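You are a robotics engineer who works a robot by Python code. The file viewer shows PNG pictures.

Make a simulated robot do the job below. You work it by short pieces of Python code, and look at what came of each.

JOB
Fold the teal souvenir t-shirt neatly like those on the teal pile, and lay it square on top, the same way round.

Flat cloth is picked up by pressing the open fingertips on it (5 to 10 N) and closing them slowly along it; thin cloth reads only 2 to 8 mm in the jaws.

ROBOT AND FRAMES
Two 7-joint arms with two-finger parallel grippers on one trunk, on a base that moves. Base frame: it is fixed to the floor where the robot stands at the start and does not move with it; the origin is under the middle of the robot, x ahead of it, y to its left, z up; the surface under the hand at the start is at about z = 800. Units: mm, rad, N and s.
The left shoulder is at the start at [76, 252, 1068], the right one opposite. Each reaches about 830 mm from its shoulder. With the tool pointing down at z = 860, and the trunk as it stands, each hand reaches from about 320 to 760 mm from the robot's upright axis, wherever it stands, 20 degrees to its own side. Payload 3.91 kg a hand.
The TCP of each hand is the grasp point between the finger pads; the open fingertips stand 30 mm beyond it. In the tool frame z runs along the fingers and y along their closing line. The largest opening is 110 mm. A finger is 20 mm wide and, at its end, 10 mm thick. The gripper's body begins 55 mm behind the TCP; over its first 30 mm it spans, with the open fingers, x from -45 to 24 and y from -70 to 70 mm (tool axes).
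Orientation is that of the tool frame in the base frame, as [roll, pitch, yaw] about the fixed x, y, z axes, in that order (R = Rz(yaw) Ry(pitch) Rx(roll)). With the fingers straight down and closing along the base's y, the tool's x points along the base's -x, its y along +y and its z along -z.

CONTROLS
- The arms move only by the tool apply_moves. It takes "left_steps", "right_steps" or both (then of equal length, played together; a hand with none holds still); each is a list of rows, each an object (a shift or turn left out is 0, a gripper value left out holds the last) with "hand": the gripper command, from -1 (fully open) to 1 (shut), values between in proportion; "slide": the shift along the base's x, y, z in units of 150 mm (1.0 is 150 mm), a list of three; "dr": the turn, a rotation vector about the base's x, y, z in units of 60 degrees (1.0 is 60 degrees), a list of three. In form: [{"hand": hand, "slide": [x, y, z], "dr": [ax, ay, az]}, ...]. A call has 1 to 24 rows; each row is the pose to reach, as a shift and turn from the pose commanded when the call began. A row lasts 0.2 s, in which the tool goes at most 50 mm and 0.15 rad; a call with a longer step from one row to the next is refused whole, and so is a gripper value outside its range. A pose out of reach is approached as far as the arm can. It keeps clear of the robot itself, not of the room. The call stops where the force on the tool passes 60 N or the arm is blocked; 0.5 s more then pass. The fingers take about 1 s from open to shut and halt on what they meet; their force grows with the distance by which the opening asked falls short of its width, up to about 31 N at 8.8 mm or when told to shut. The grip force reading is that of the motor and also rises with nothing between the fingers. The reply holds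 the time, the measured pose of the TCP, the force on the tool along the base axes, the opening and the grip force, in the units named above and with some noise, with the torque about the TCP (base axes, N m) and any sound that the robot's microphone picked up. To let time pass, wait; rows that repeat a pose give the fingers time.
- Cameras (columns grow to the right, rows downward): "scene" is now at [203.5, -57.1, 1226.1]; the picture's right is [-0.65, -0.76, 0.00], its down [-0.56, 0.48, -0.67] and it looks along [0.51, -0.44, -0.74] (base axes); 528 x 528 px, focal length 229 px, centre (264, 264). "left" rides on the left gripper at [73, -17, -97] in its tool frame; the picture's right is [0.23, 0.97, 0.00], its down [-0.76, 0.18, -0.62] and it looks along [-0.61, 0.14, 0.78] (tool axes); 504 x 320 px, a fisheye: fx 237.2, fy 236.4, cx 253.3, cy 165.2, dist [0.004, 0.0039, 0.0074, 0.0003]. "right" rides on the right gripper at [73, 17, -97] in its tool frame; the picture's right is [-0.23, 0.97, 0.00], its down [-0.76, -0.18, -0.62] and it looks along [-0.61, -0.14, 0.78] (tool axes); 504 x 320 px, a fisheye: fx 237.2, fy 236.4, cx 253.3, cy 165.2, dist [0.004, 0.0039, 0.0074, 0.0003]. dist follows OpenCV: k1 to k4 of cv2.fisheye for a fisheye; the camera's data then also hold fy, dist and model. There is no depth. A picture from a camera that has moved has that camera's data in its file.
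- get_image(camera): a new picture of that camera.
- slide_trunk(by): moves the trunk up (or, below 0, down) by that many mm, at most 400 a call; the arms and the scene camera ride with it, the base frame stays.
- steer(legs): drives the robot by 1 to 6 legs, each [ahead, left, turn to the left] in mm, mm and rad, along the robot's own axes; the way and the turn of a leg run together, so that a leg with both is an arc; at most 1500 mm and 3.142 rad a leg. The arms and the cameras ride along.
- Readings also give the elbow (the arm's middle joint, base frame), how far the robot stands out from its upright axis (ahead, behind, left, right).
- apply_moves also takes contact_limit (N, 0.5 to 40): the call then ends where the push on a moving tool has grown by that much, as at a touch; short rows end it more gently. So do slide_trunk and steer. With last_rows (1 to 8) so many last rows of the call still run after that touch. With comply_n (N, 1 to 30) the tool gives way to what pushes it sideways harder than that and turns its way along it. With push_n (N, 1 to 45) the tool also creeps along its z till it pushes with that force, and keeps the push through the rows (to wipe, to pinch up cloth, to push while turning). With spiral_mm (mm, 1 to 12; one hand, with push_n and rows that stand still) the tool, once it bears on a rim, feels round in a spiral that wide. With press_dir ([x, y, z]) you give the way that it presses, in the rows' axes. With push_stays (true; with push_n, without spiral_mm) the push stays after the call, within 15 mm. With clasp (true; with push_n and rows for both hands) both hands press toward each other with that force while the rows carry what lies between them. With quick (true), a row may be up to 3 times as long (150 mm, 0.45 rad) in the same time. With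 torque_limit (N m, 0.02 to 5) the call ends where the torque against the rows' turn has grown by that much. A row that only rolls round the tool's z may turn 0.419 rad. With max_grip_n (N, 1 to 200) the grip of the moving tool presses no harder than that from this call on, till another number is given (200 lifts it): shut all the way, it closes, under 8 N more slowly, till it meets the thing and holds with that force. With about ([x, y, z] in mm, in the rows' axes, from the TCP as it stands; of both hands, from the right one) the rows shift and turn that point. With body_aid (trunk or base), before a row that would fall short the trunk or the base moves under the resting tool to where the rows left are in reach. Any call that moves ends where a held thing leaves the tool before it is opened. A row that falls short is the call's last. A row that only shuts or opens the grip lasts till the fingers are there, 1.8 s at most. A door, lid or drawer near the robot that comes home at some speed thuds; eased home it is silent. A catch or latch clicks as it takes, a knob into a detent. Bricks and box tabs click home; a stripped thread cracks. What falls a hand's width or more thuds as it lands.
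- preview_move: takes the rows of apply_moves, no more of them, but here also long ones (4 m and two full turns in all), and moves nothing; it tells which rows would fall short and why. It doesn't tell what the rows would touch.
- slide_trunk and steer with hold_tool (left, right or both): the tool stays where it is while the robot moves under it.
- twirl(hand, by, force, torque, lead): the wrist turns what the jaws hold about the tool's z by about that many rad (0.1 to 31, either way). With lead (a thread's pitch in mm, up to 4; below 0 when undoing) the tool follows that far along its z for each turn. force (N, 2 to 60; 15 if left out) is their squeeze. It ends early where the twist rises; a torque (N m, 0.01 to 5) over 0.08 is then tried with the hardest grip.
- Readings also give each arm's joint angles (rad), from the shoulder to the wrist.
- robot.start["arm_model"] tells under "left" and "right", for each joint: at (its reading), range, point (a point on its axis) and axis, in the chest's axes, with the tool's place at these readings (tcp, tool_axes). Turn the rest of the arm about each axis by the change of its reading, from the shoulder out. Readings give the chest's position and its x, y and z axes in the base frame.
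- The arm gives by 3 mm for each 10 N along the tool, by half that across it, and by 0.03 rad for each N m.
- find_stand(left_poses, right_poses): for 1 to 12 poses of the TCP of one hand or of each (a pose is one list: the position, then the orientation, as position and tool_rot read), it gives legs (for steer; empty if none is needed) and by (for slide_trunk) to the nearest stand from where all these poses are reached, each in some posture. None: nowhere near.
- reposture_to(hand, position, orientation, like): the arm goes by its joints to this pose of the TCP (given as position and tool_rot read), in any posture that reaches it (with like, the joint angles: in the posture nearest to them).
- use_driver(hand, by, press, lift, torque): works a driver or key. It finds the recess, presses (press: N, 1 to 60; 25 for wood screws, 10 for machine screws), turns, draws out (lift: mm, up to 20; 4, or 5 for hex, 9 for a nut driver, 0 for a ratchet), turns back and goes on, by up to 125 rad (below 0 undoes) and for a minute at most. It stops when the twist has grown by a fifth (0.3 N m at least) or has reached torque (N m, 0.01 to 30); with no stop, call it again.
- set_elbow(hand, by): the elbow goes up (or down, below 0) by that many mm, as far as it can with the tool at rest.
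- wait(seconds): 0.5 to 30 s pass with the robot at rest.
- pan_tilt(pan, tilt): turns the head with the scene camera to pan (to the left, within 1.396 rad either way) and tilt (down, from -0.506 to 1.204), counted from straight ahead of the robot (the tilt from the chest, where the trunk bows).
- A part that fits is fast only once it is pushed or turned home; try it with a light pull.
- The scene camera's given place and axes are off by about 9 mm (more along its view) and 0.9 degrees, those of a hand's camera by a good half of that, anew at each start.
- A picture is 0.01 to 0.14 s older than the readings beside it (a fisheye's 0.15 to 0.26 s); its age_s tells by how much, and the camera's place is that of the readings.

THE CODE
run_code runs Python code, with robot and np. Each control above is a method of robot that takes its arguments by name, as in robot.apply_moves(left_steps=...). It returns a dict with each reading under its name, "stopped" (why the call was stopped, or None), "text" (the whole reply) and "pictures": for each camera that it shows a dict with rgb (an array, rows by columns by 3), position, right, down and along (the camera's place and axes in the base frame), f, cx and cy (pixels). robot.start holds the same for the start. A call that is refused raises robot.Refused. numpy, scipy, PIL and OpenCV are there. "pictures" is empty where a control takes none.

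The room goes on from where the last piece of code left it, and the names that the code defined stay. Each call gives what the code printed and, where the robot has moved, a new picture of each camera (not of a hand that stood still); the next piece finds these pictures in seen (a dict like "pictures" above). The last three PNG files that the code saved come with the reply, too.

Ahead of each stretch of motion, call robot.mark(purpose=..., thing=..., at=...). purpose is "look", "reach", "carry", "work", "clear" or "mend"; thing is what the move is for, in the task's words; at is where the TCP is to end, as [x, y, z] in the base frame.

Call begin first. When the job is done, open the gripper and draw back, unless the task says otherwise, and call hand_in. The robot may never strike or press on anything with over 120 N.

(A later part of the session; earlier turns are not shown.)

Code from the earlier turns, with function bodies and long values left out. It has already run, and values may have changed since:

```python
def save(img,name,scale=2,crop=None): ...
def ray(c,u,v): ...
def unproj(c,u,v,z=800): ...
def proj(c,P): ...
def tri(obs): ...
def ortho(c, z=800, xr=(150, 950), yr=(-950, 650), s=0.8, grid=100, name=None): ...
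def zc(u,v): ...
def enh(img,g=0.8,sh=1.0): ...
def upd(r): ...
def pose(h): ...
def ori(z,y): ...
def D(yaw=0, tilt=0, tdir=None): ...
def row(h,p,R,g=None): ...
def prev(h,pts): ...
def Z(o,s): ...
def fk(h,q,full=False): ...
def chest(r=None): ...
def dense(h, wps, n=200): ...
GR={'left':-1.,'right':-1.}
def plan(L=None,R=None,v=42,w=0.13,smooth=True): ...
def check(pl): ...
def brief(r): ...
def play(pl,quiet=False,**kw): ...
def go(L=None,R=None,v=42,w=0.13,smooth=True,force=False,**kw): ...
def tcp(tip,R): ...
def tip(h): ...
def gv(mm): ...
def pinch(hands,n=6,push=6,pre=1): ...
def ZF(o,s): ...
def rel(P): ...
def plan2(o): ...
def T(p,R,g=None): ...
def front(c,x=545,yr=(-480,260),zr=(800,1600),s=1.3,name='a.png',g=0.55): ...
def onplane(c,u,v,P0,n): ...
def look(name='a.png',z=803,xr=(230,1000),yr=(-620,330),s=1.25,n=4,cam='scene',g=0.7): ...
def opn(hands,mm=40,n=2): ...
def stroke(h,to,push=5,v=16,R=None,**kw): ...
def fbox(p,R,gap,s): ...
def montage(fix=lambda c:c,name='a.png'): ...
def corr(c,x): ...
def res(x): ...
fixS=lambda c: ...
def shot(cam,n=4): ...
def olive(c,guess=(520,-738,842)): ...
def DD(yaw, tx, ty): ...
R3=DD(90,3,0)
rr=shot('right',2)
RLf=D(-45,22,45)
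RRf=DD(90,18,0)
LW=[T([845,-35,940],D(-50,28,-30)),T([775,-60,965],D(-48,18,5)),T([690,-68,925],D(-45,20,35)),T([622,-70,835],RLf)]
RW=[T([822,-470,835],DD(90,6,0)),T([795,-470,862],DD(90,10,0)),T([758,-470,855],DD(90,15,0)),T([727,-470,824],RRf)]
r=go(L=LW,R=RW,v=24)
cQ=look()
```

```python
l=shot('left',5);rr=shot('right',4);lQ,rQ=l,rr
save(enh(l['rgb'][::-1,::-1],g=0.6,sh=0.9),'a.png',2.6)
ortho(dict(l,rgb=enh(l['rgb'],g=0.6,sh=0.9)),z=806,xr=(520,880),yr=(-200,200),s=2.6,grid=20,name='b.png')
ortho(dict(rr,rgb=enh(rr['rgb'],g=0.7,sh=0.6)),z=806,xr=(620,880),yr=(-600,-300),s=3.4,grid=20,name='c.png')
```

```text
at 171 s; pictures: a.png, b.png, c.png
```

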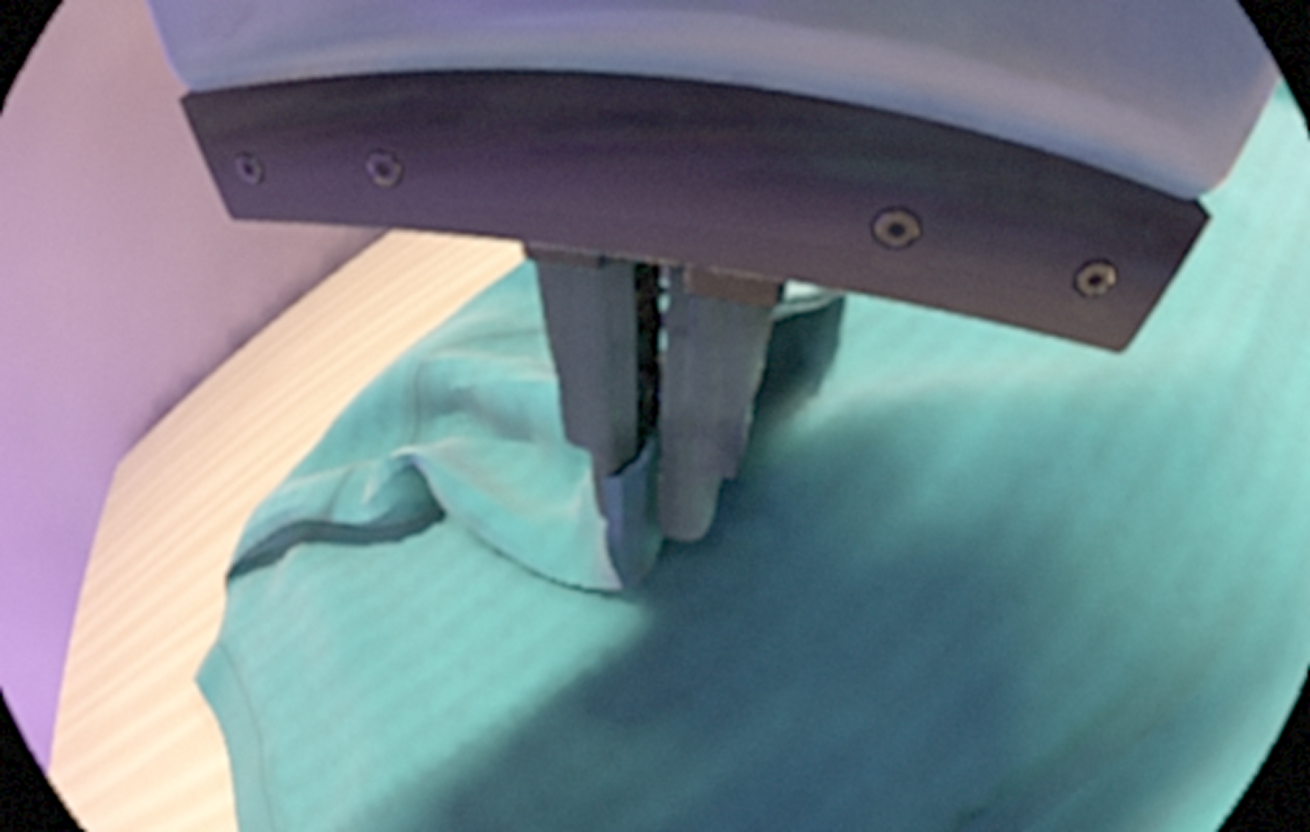

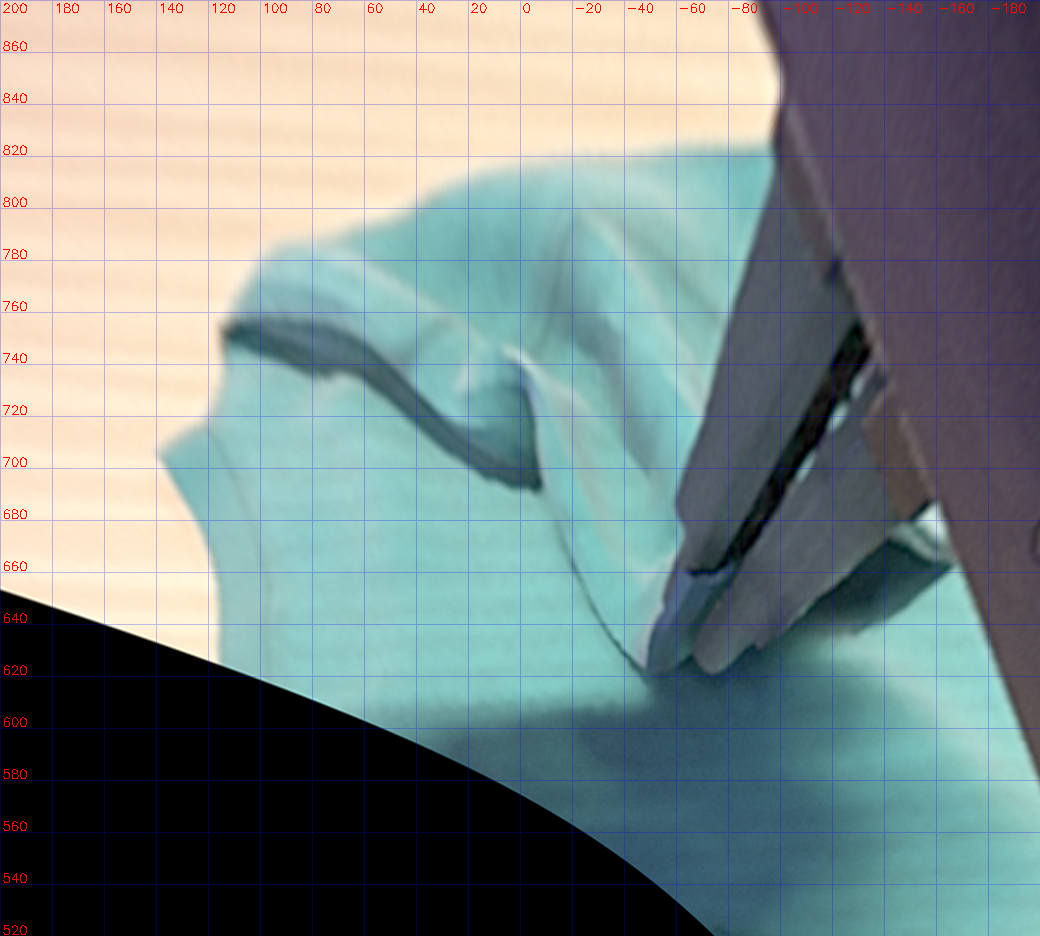

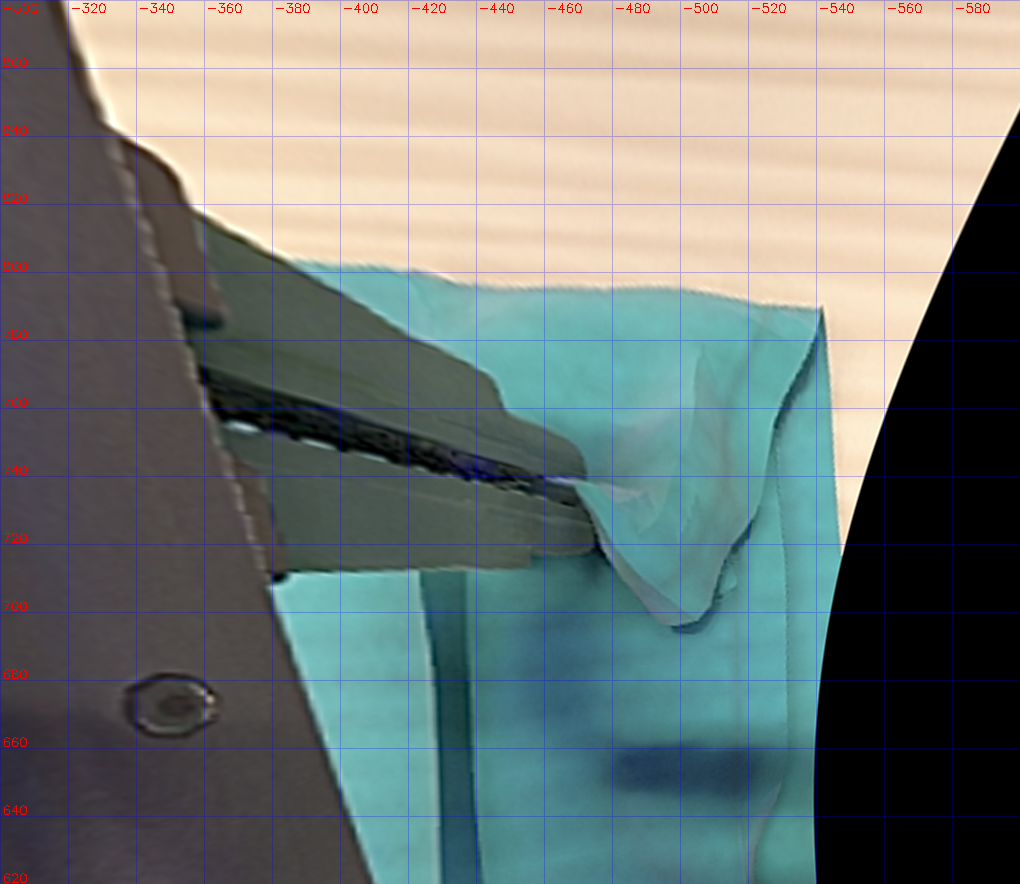

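```python
LW=[T([586,-70,824],D(-45,24,40))];RW=[T([720,-478,819],RRf)]
r=go(L=LW,R=RW,v=12)
cQ=look(n=3)
l=shot('left',5)
ortho(dict(l,rgb=enh(l['rgb'],g=0.6,sh=0.9)),z=812,xr=(520,880),yr=(-200,200),s=2.6,grid=20,name='b.png')
```

```text
t 172.7 stopped: None chest [219.7, -141.2, 1071.6] ["left joints allow a turn about the tool's z of: [4.014, -1.92]", "right joints allow a turn about the tool's z of: [3.665, -2.269]"]
left: p=[577.0, -77.0, 851.7] z=[ 0.31  0.27 -0.91] y=[0.64 0.65 0.41] F=[-0.3, -0.2, -0.2] gap=2.7 gf=23.9 q=[2.19, 0.28, -1.74, 2.1, 1.3, -1.76, 1.04] el=[566.0, 173.0, 1074.0]
right: p=[710.9, -477.4, 847.0] z=[ 0.31  0.   -0.95] y=[-0.95  0.   -0.31] F=[0.5, 0.0, 0.8] gap=3.2 gf=13.8 q=[-0.84, 2.08, 1.26, 1.88, 1.36, -1.18, -0.71] el=[418.0, -672.0, 1082.0]
at 175 s; pictures: scene, right, left, a.png, b.png
```

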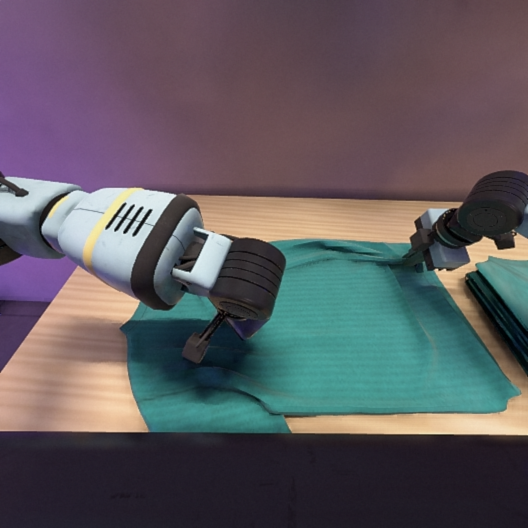

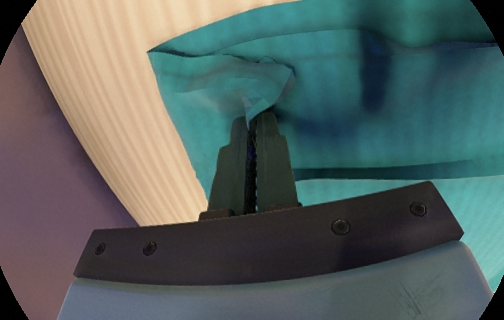

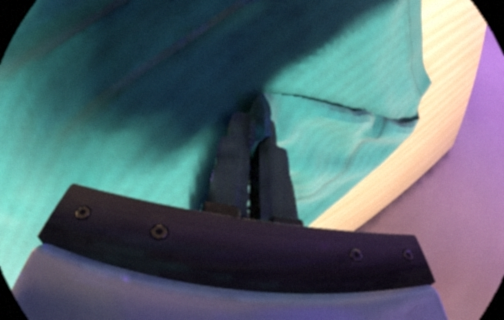

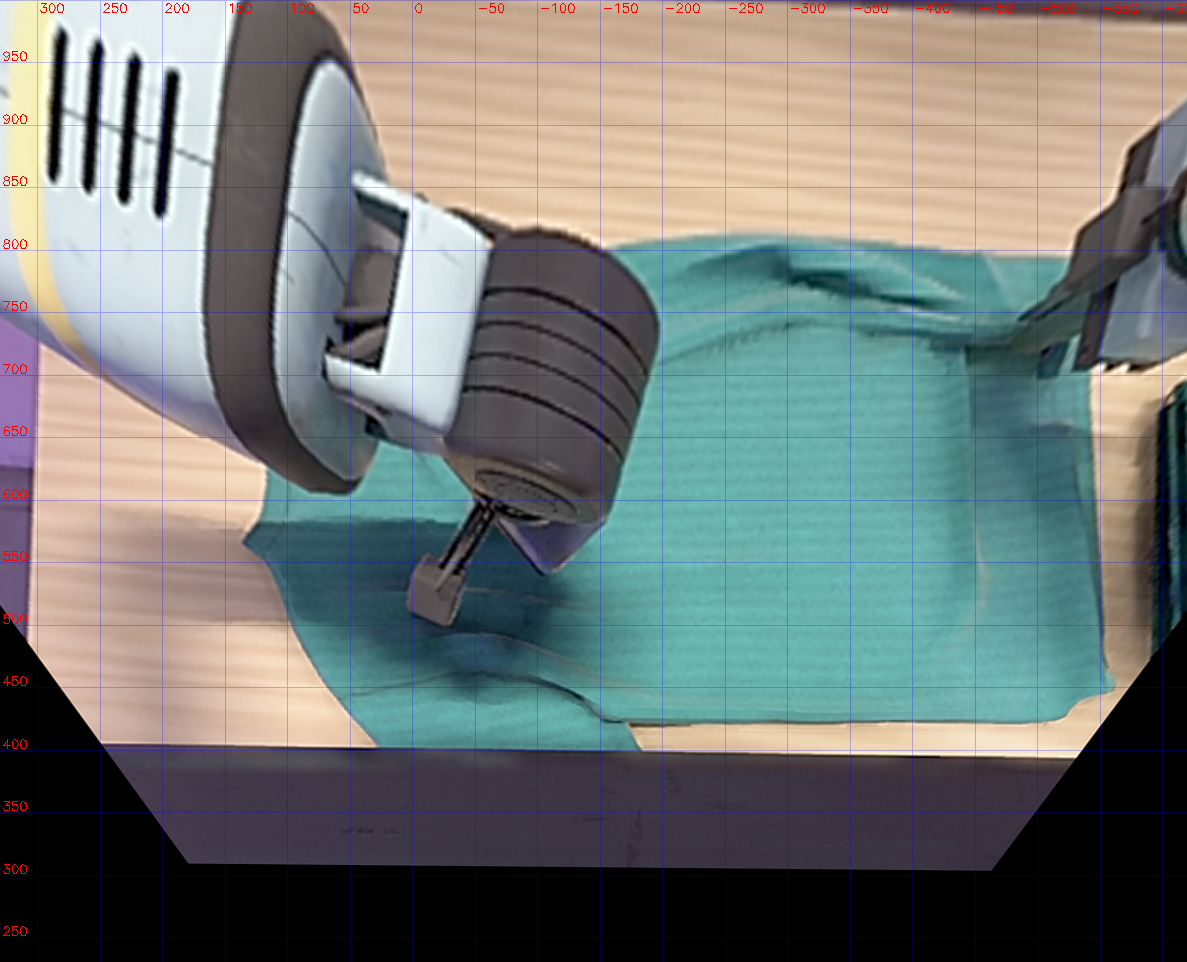

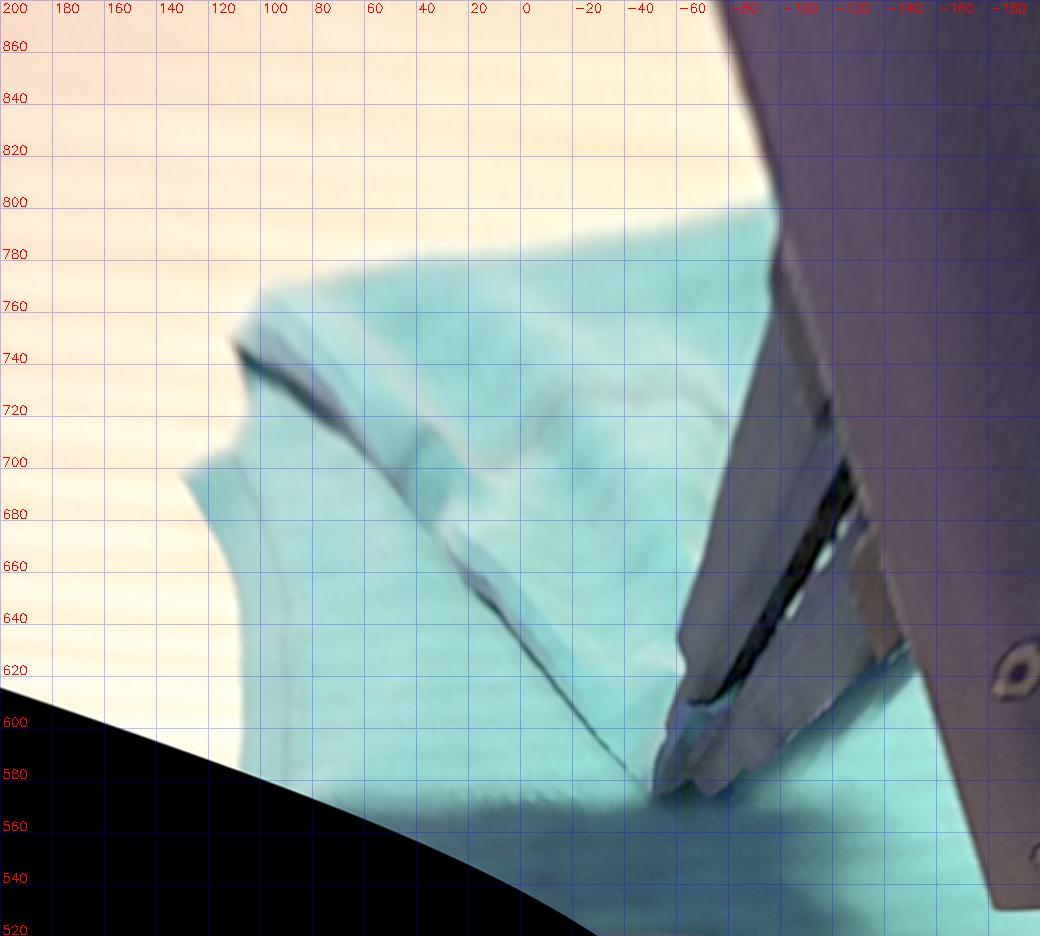

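```python
robot.mark(purpose='clear',thing='far side of the teal t-shirt',at=[545,-80,930])
r=opn(['left','right'],26,1)
r=go(L=[T([570,-86,828],D(-45,24,40)),T([545,-92,865],D(-45,18,40)),T([540,-70,925],D(-45,0))],R=[T([700,-478,820],RRf),T([676,-482,850],DD(90,10,0)),T([630,-500,900],D(90,0))],v=26,quiet=True)
robot.mark(purpose='reach',thing='near sleeve and hem of the teal t-shirt',at=[400,-70,955])
r=upd(robot.steer(legs=[[-150,0,0]]));brief(r);print(r['robot x, y, heading'])
cR=look()
save(enh(cR['rgb'],g=0.6,sh=0.6),'b.png',3,(80,150,528,440))
```

```text
t 179.7 stopped: None chest [68.8, -140.4, 1069.8] []
left: p=[388.7, -68.6, 954.9] z=[-0.01 -0.   -1.  ] y=[ 0.71  0.7  -0.01] F=[-0.2, 0.0, 0.2] gap=25.8 gf=0.2 q=[2.28, 0.48, -1.44, 2.13, 1.79, -1.67, 0.88] el=[392.0, 238.0, 1108.0]
right: p=[478.3, -499.4, 929.8] z=[-0. -0. -1.] y=[-1. -0.  0.] F=[0.3, 0.1, 0.1] gap=26.2 gf=0.3 q=[-0.64, 1.98, 1.31, 1.94, 1.73, -1.59, -0.82] el=[233.0, -687.0, 1109.0]
[10.1, -142.2, -0.003]
at 180 s; pictures: scene, right, left, a.png, b.png
```

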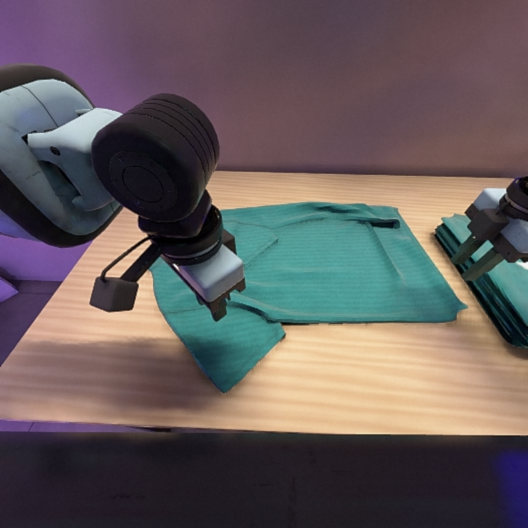

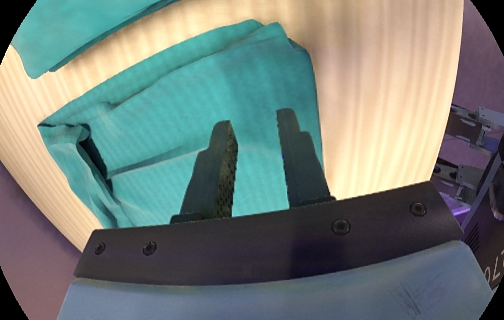

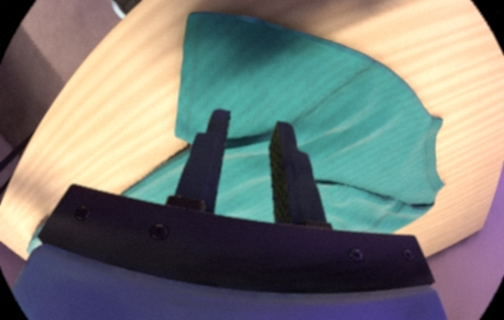

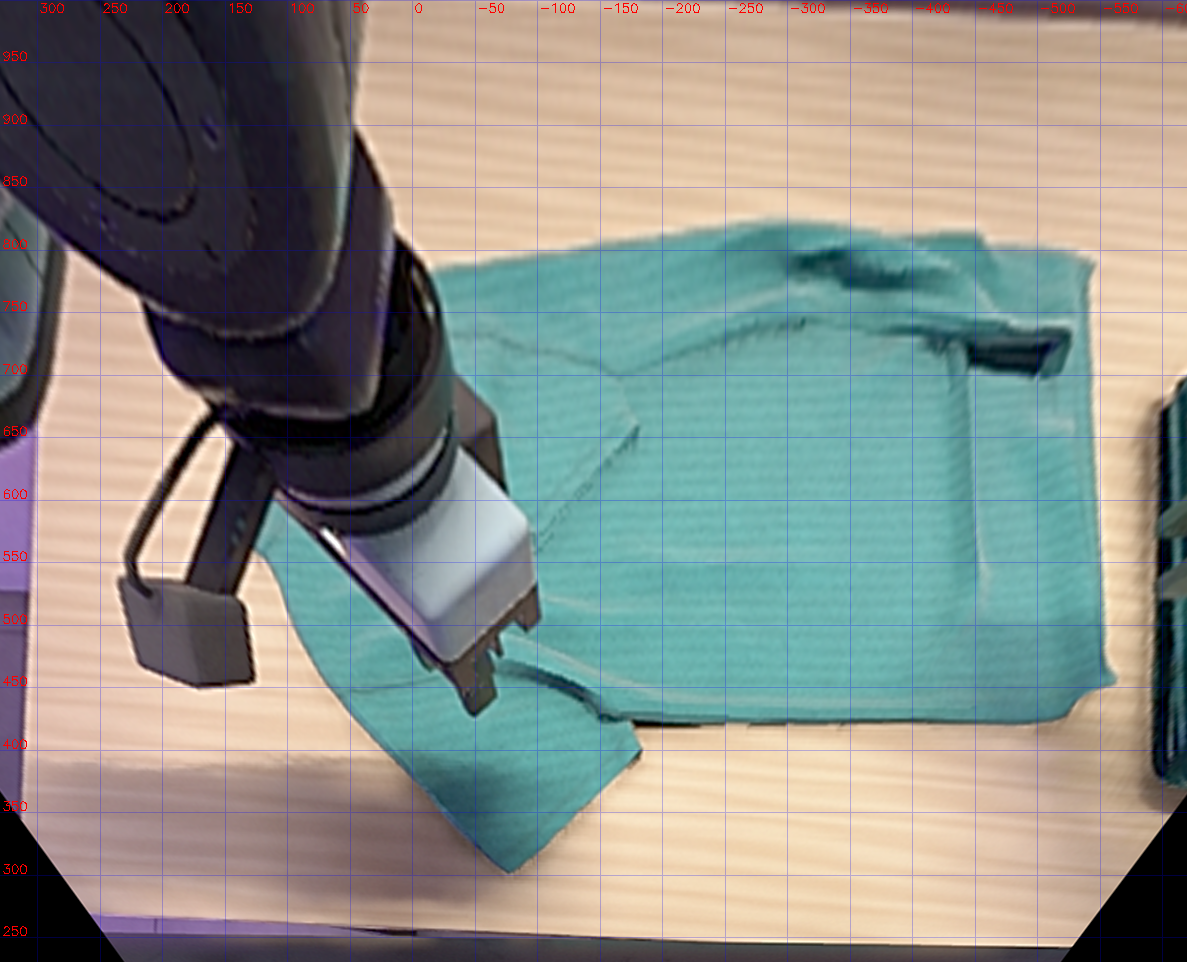

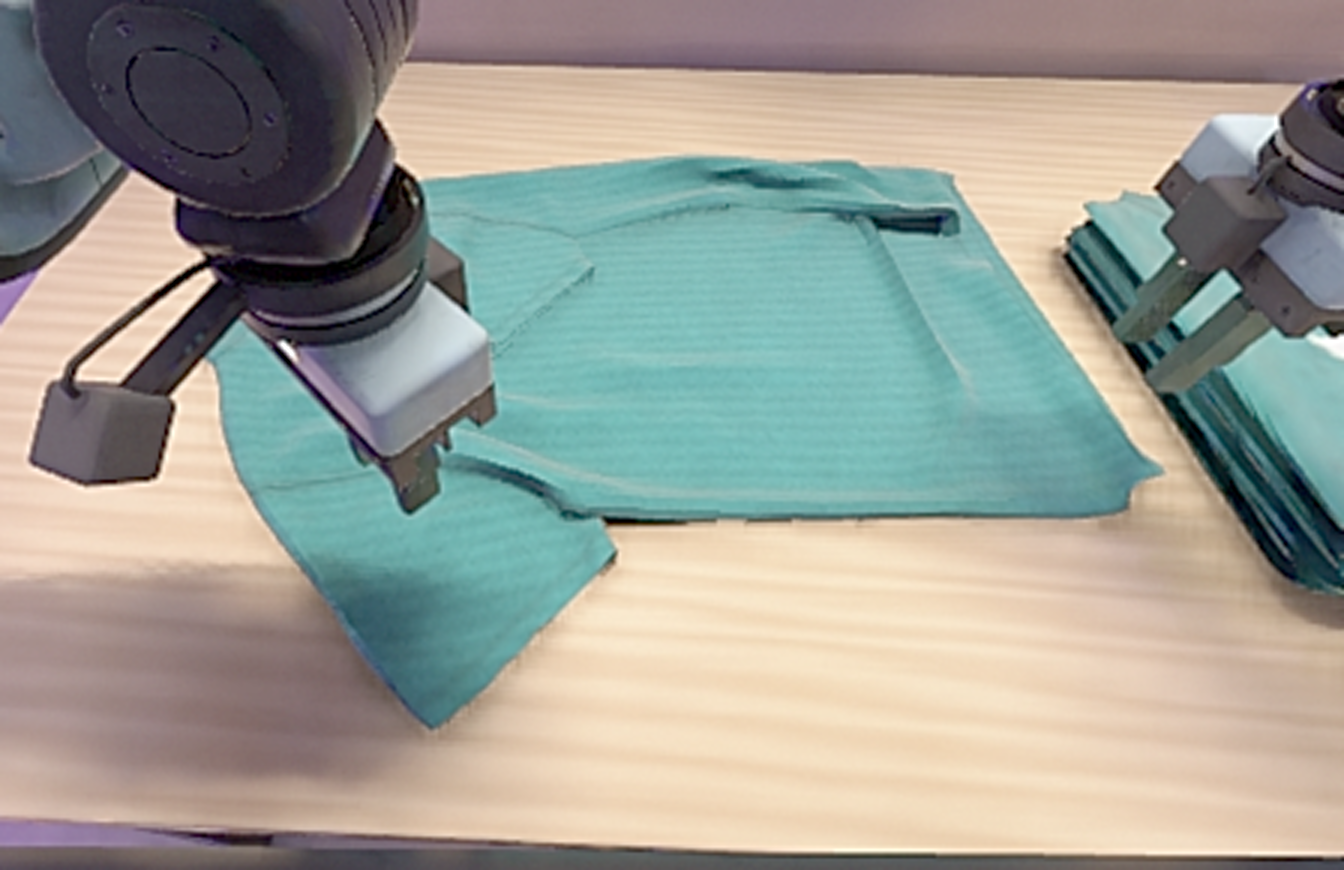

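```python
l=shot('left',5);rr=shot('right',5);lR,rR=l,rr
ortho(dict(l,rgb=enh(l['rgb'],g=0.7,sh=0.9)),z=804,xr=(260,860),yr=(-260,200),s=1.8,grid=50,name='a.png')
ortho(dict(rr,rgb=enh(rr['rgb'],g=0.7,sh=0.6)),z=804,xr=(380,860),yr=(-620,-260),s=2.4,grid=20,name='b.png')
save(enh(rr['rgb'][::-1,::-1],g=0.7,sh=0.7),'c.png',6,(330,60,504,260))
```

```text
at 180 s; pictures: a.png, b.png, c.png
```

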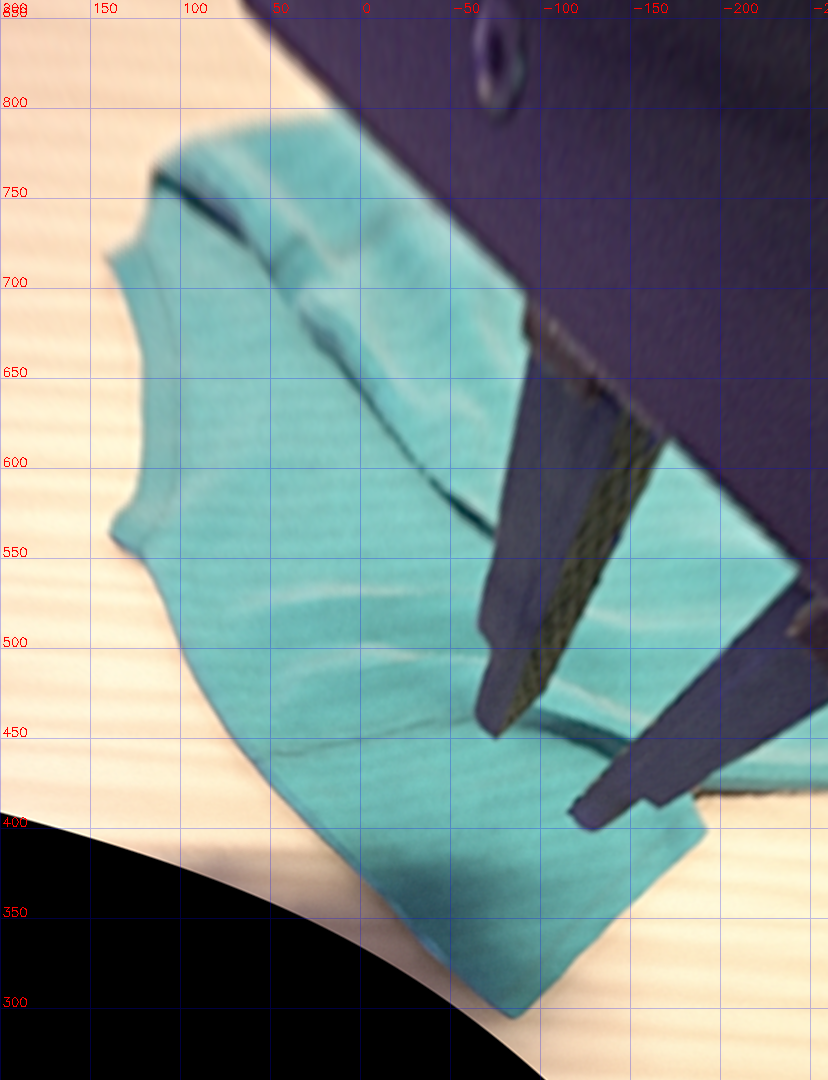

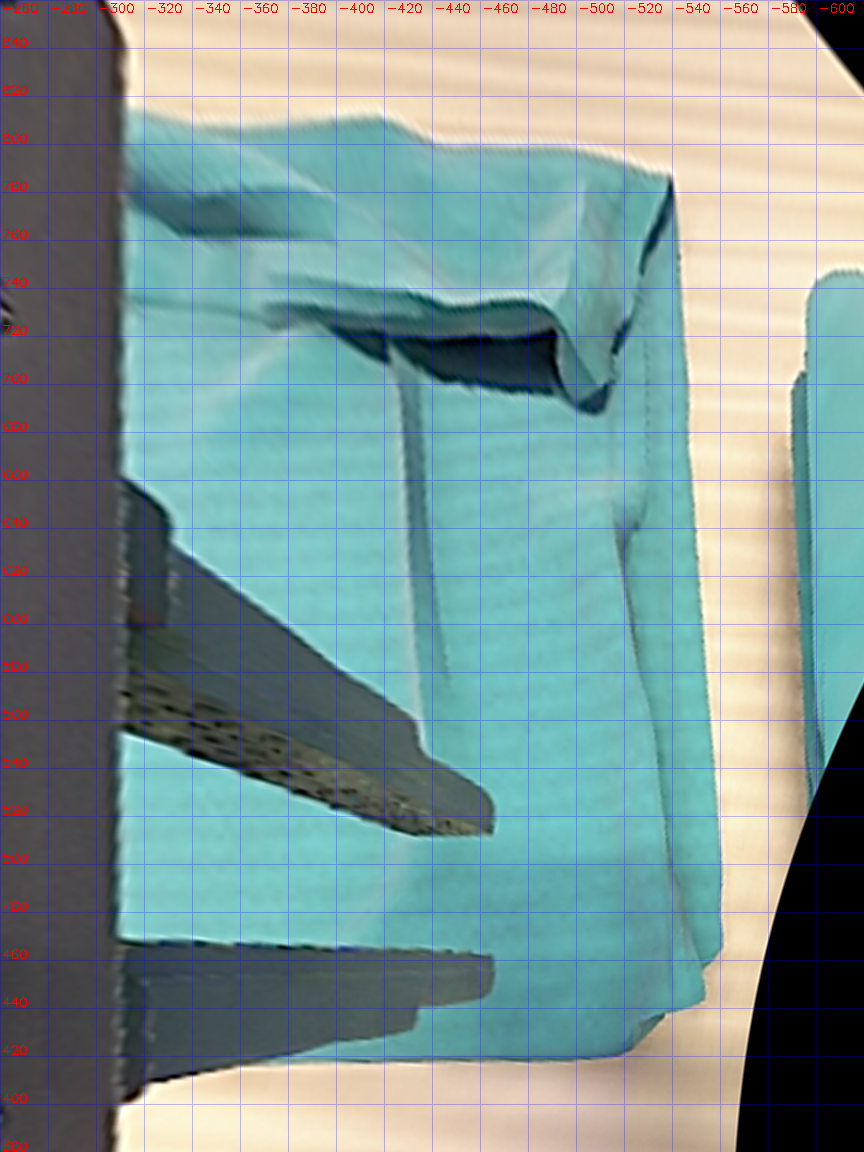

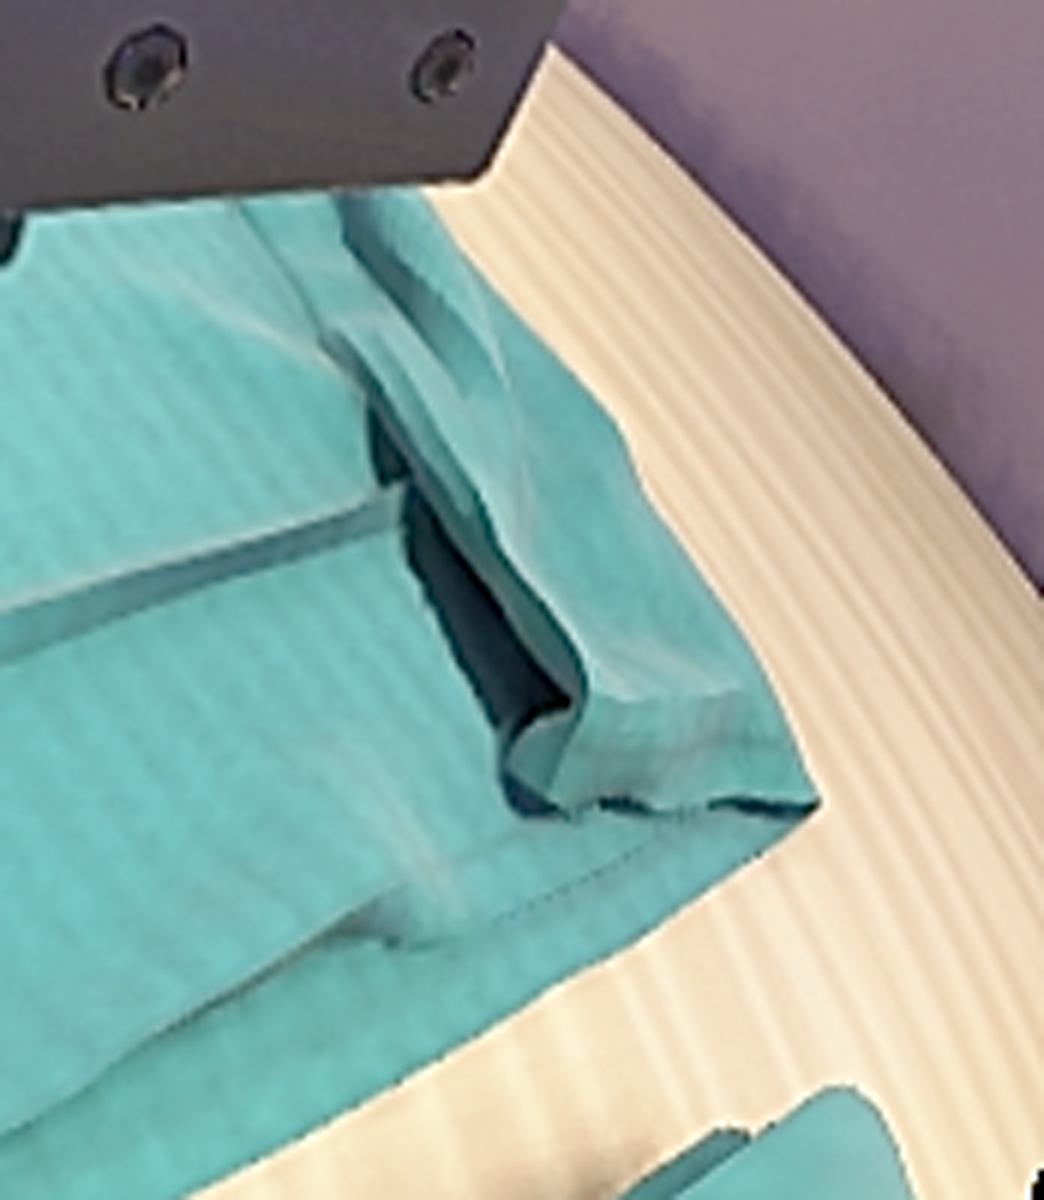

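```python
RLp=D(-90,0);RRp=D(90,0)
robot.mark(purpose='reach',thing='near cuff and near hem corner of the teal t-shirt',at=[333,-80,834])
LW=[T([345,-78,865],D(-80,0),gv(30)),T([333,-80,810],RLp)];RW=[T([452,-500,852],RRp,gv(30)),T([449,-500,810],RRp)]
pl=plan(L=LW,R=RW,v=30);t=check(pl);print(t)
LF=[T([390,-78,900],DD(-90,0,-5)),T([505,-76,965],DD(-90,0,-10)),T([620,-74,920],DD(-90,0,-14)),T([692,-72,825],DD(-90,0,-15))]
RF=[T([470,-502,840],RRp),T([515,-505,862],DD(90,-5,0)),T([552,-507,850],DD(90,-10,0)),T([577,-508,820],DD(90,-15,0))]
print(check(plan(L=LW+LF,R=RW+RF,v=30)))
if 'every row' in t:
    r=play(pl)
    l=shot('left',3);save(enh(l['rgb'][::-1,::-1],g=0.7,sh=0.9),'a.png',2.2)
    rr=shot('right',2);save(enh(rr['rgb'][::-1,::-1],g=0.7,sh=0.7),'b.png',2.2)
```

```text
7 rows: every row is in reach
23 rows: every row is in reach
t 181.5 stopped: None chest [68.3, -140.2, 1069.8] ["left joints allow a turn about the tool's z of: [3.316, -2.618]", "right joints allow a turn about the tool's z of: [3.665, -2.094]"]
left: p=[332.2, -80.5, 840.0] z=[-0.  0. -1.] y=[ 1. -0. -0.] F=[0.0, 0.0, 0.0] gap=28.7 gf=0.2 q=[2.06, 0.43, -1.61, 2.31, 1.48, -1.57, 0.32] el=[402.0, 220.0, 1035.0]
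right: p=[448.4, -499.6, 839.8] z=[-0. -0. -1.] y=[-1. -0.  0.] F=[0.1, 0.0, 0.2] gap=29.3 gf=0.1 q=[-0.78, 1.91, 1.22, 2.06, 1.57, -1.41, -0.76] el=[217.0, -698.0, 1079.0]
at 181 s; pictures: scene, right, left, a.png, b.png
```

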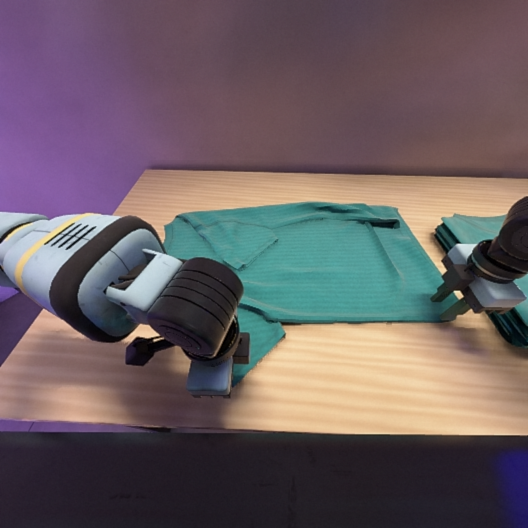

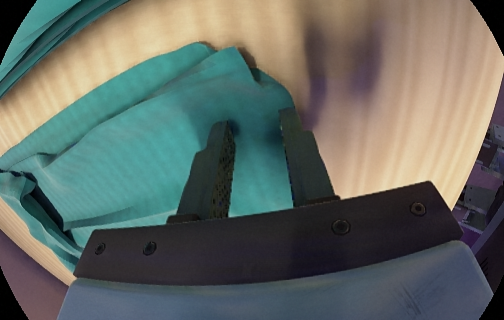

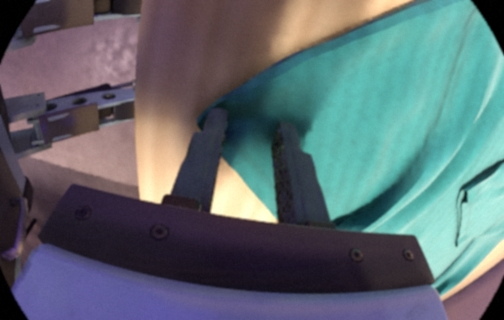

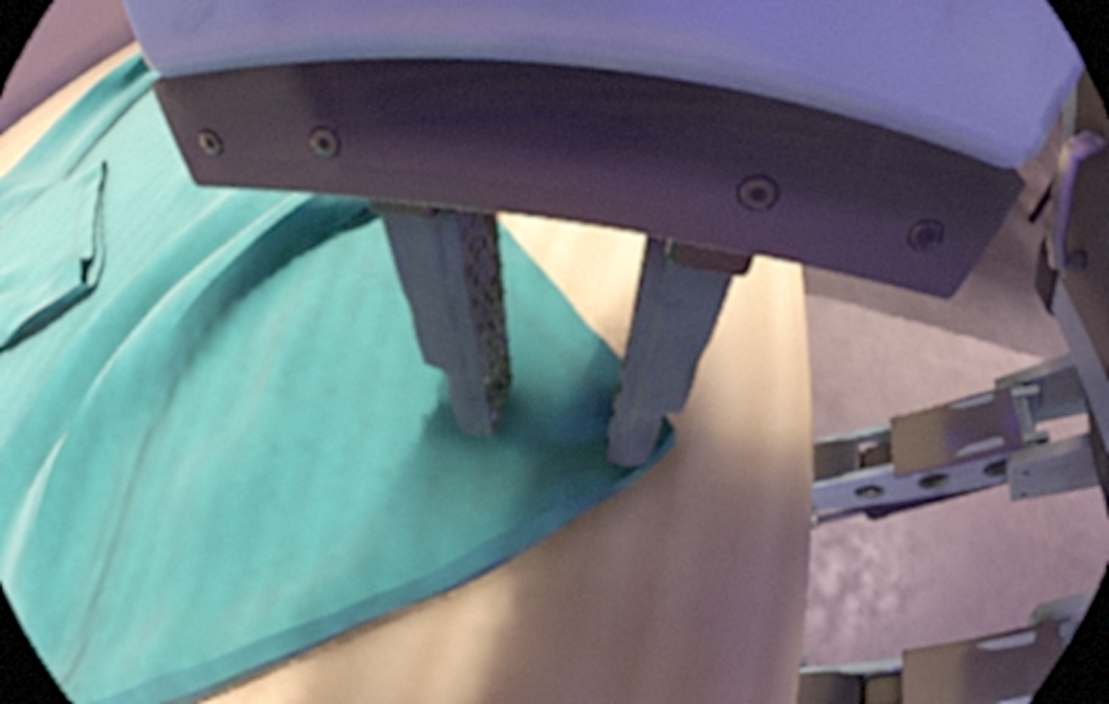

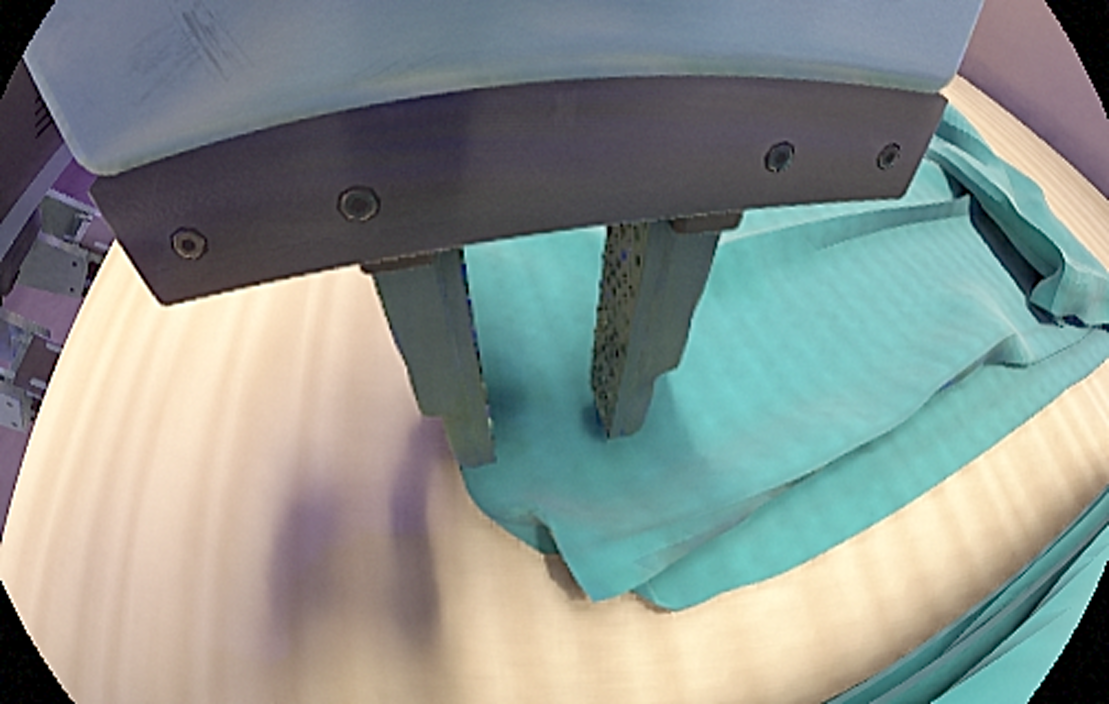

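```python
def press(hands,push=7,dz=4,n=3):
    r=upd(robot.apply_moves(**{h+'_steps':[{'hand':float(GR[h]),'slide':[0,0,-dz/150]}]*n for h in hands},push_n=push))
    print([(tip(h).round(1).tolist(),r[h+'_contact_force']) for h in hands],r['stopped']);return r
r=press(['left','right'],7,4,3)
if min(r['left_contact_force'][2],r['right_contact_force'][2])>4:
    r=pinch(['left','right'],n=4,push=7,pre=0)
    l=shot('left',3);save(enh(l['rgb'][::-1,::-1],g=0.7,sh=0.9),'a.png',2.2)
    rr=shot('right',2);save(enh(rr['rgb'][::-1,::-1],g=0.7,sh=0.7),'b.png',2.2)
```

```text
[([332.1, -80.5, 805.4], [0.4, 0.7, 6.9]), ([448.2, -499.7, 802.3], [-1.1, -1.0, 10.2])] None
t 184.7 stopped: None chest [67.7, -140.1, 1070.0] ["left joints allow a turn about the tool's z of: [3.316, -2.793]", "right joints allow a turn about the tool's z of: [3.665, -2.094]"]
left: p=[331.5, -80.1, 835.4] z=[ 0. -0. -1.] y=[ 1. -0.  0.] F=[-0.3, 1.1, 8.8] gap=2.0 gf=22.9 q=[2.05, 0.43, -1.62, 2.32, 1.46, -1.56, 0.32] el=[401.0, 220.0, 1031.0]
right: p=[449.1, -499.3, 832.4] z=[ 0.01 -0.   -1.  ] y=[-1.   -0.   -0.01] F=[1.3, 1.3, 6.2] gap=3.8 gf=31.1 q=[-0.79, 1.91, 1.2, 2.06, 1.55, -1.39, -0.76] el=[218.0, -698.0, 1078.0]
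at 189 s; pictures: scene, right, left, a.png, b.png
```

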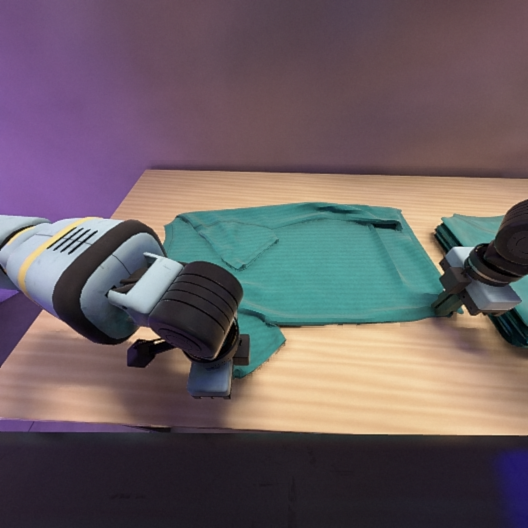

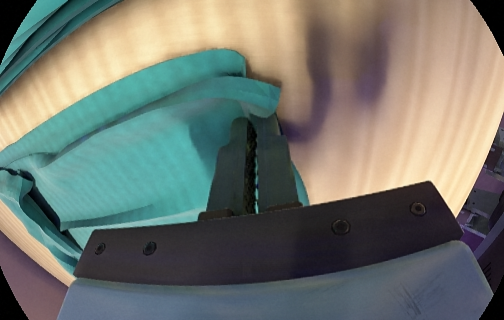

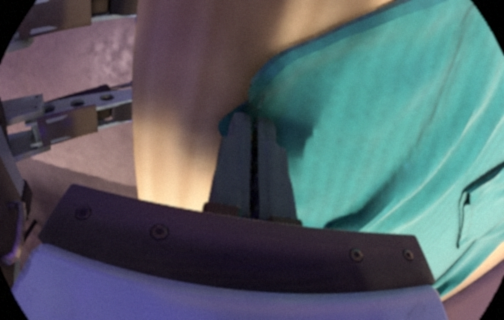

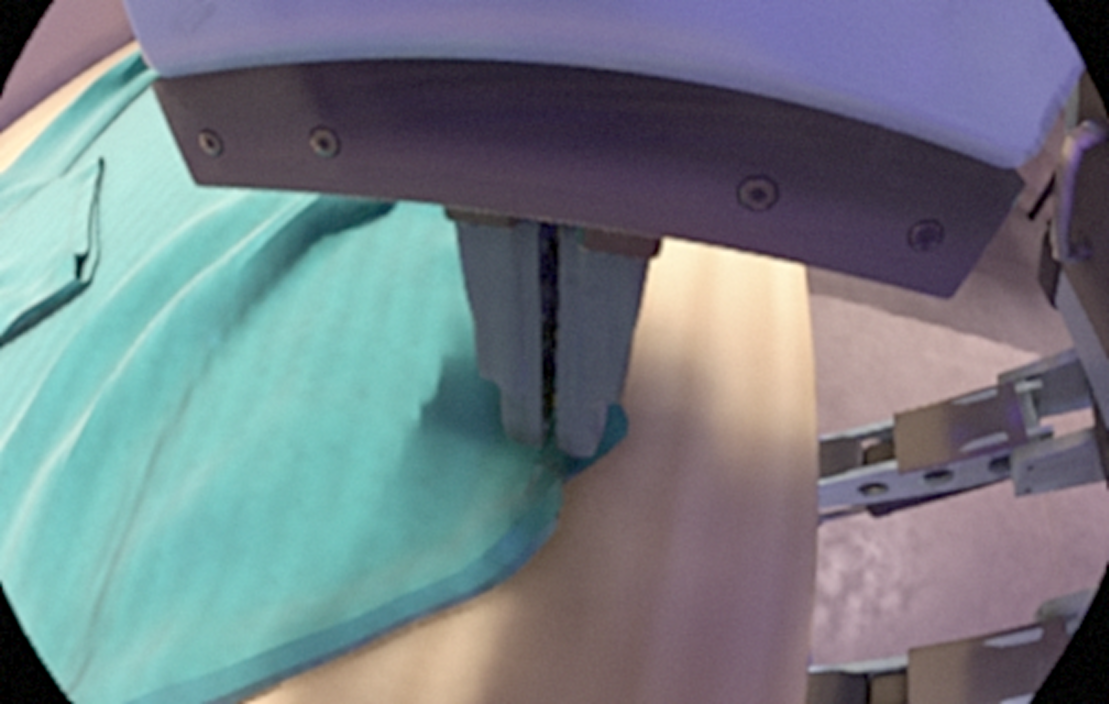

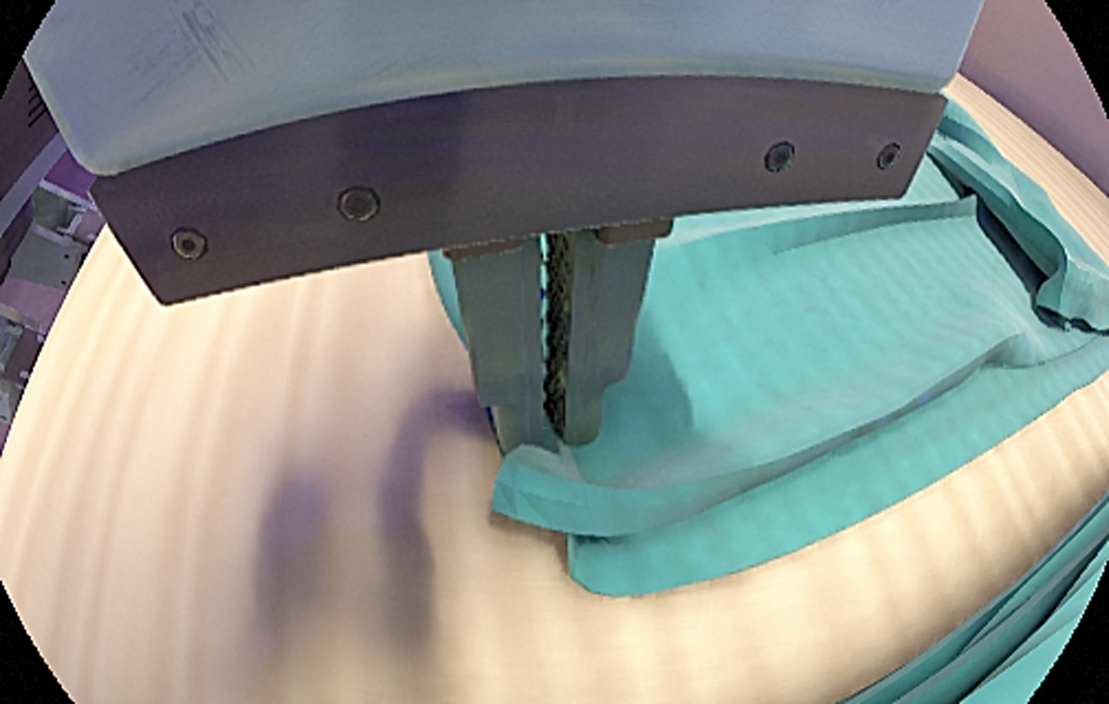

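```python
LF=[T([375,-79,890],DD(-90,0,-5)),T([500,-76,965],DD(-90,0,-10)),T([615,-74,922],DD(-90,0,-14)),T([680,-72,830],DD(-90,0,-15))]
RF=[T([465,-501,836],RRp),T([512,-504,860],DD(90,-5,0)),T([548,-507,850],DD(90,-10,0)),T([570,-508,822],DD(90,-15,0))]
robot.mark(purpose='work',thing='near side of the teal t-shirt: fold it in',at=LF[-1][0].tolist())
r=go(L=LF,R=RF,v=26)
cS=look()
save(enh(cS['rgb'],g=0.6,sh=0.6),'b.png',3,(80,150,528,440))
rr=shot('right',3);save(enh(rr['rgb'][::-1,::-1],g=0.7,sh=0.7),'c.png',2.2)
```

```text
t 195.0 stopped: None chest [68.2, -140.4, 1069.4] ["left joints allow a turn about the tool's z of: [1.92, -3.84]", "right joints allow a turn about the tool's z of: [4.189, -1.745]"]
left: p=[680.2, -64.7, 856.0] z=[-0.   -0.25 -0.97] y=[ 1.  0. -0.] F=[-0.1, 0.2, 0.1] gap=2.0 gf=22.7 q=[2.04, 0.19, -1.42, 0.85, 1.62, -1.46, -0.93] el=[418.0, 145.0, 1032.0]
right: p=[577.2, -508.3, 848.2] z=[-0.27  0.   -0.96] y=[-0.96  0.    0.27] F=[0.0, 0.5, -0.4] gap=3.8 gf=30.9 q=[-0.86, 2.37, 1.23, 1.23, 1.86, -1.62, -1.16] el=[340.0, -605.0, 1085.0]
at 196 s; pictures: scene, right, left, a.png, b.png, c.png
```

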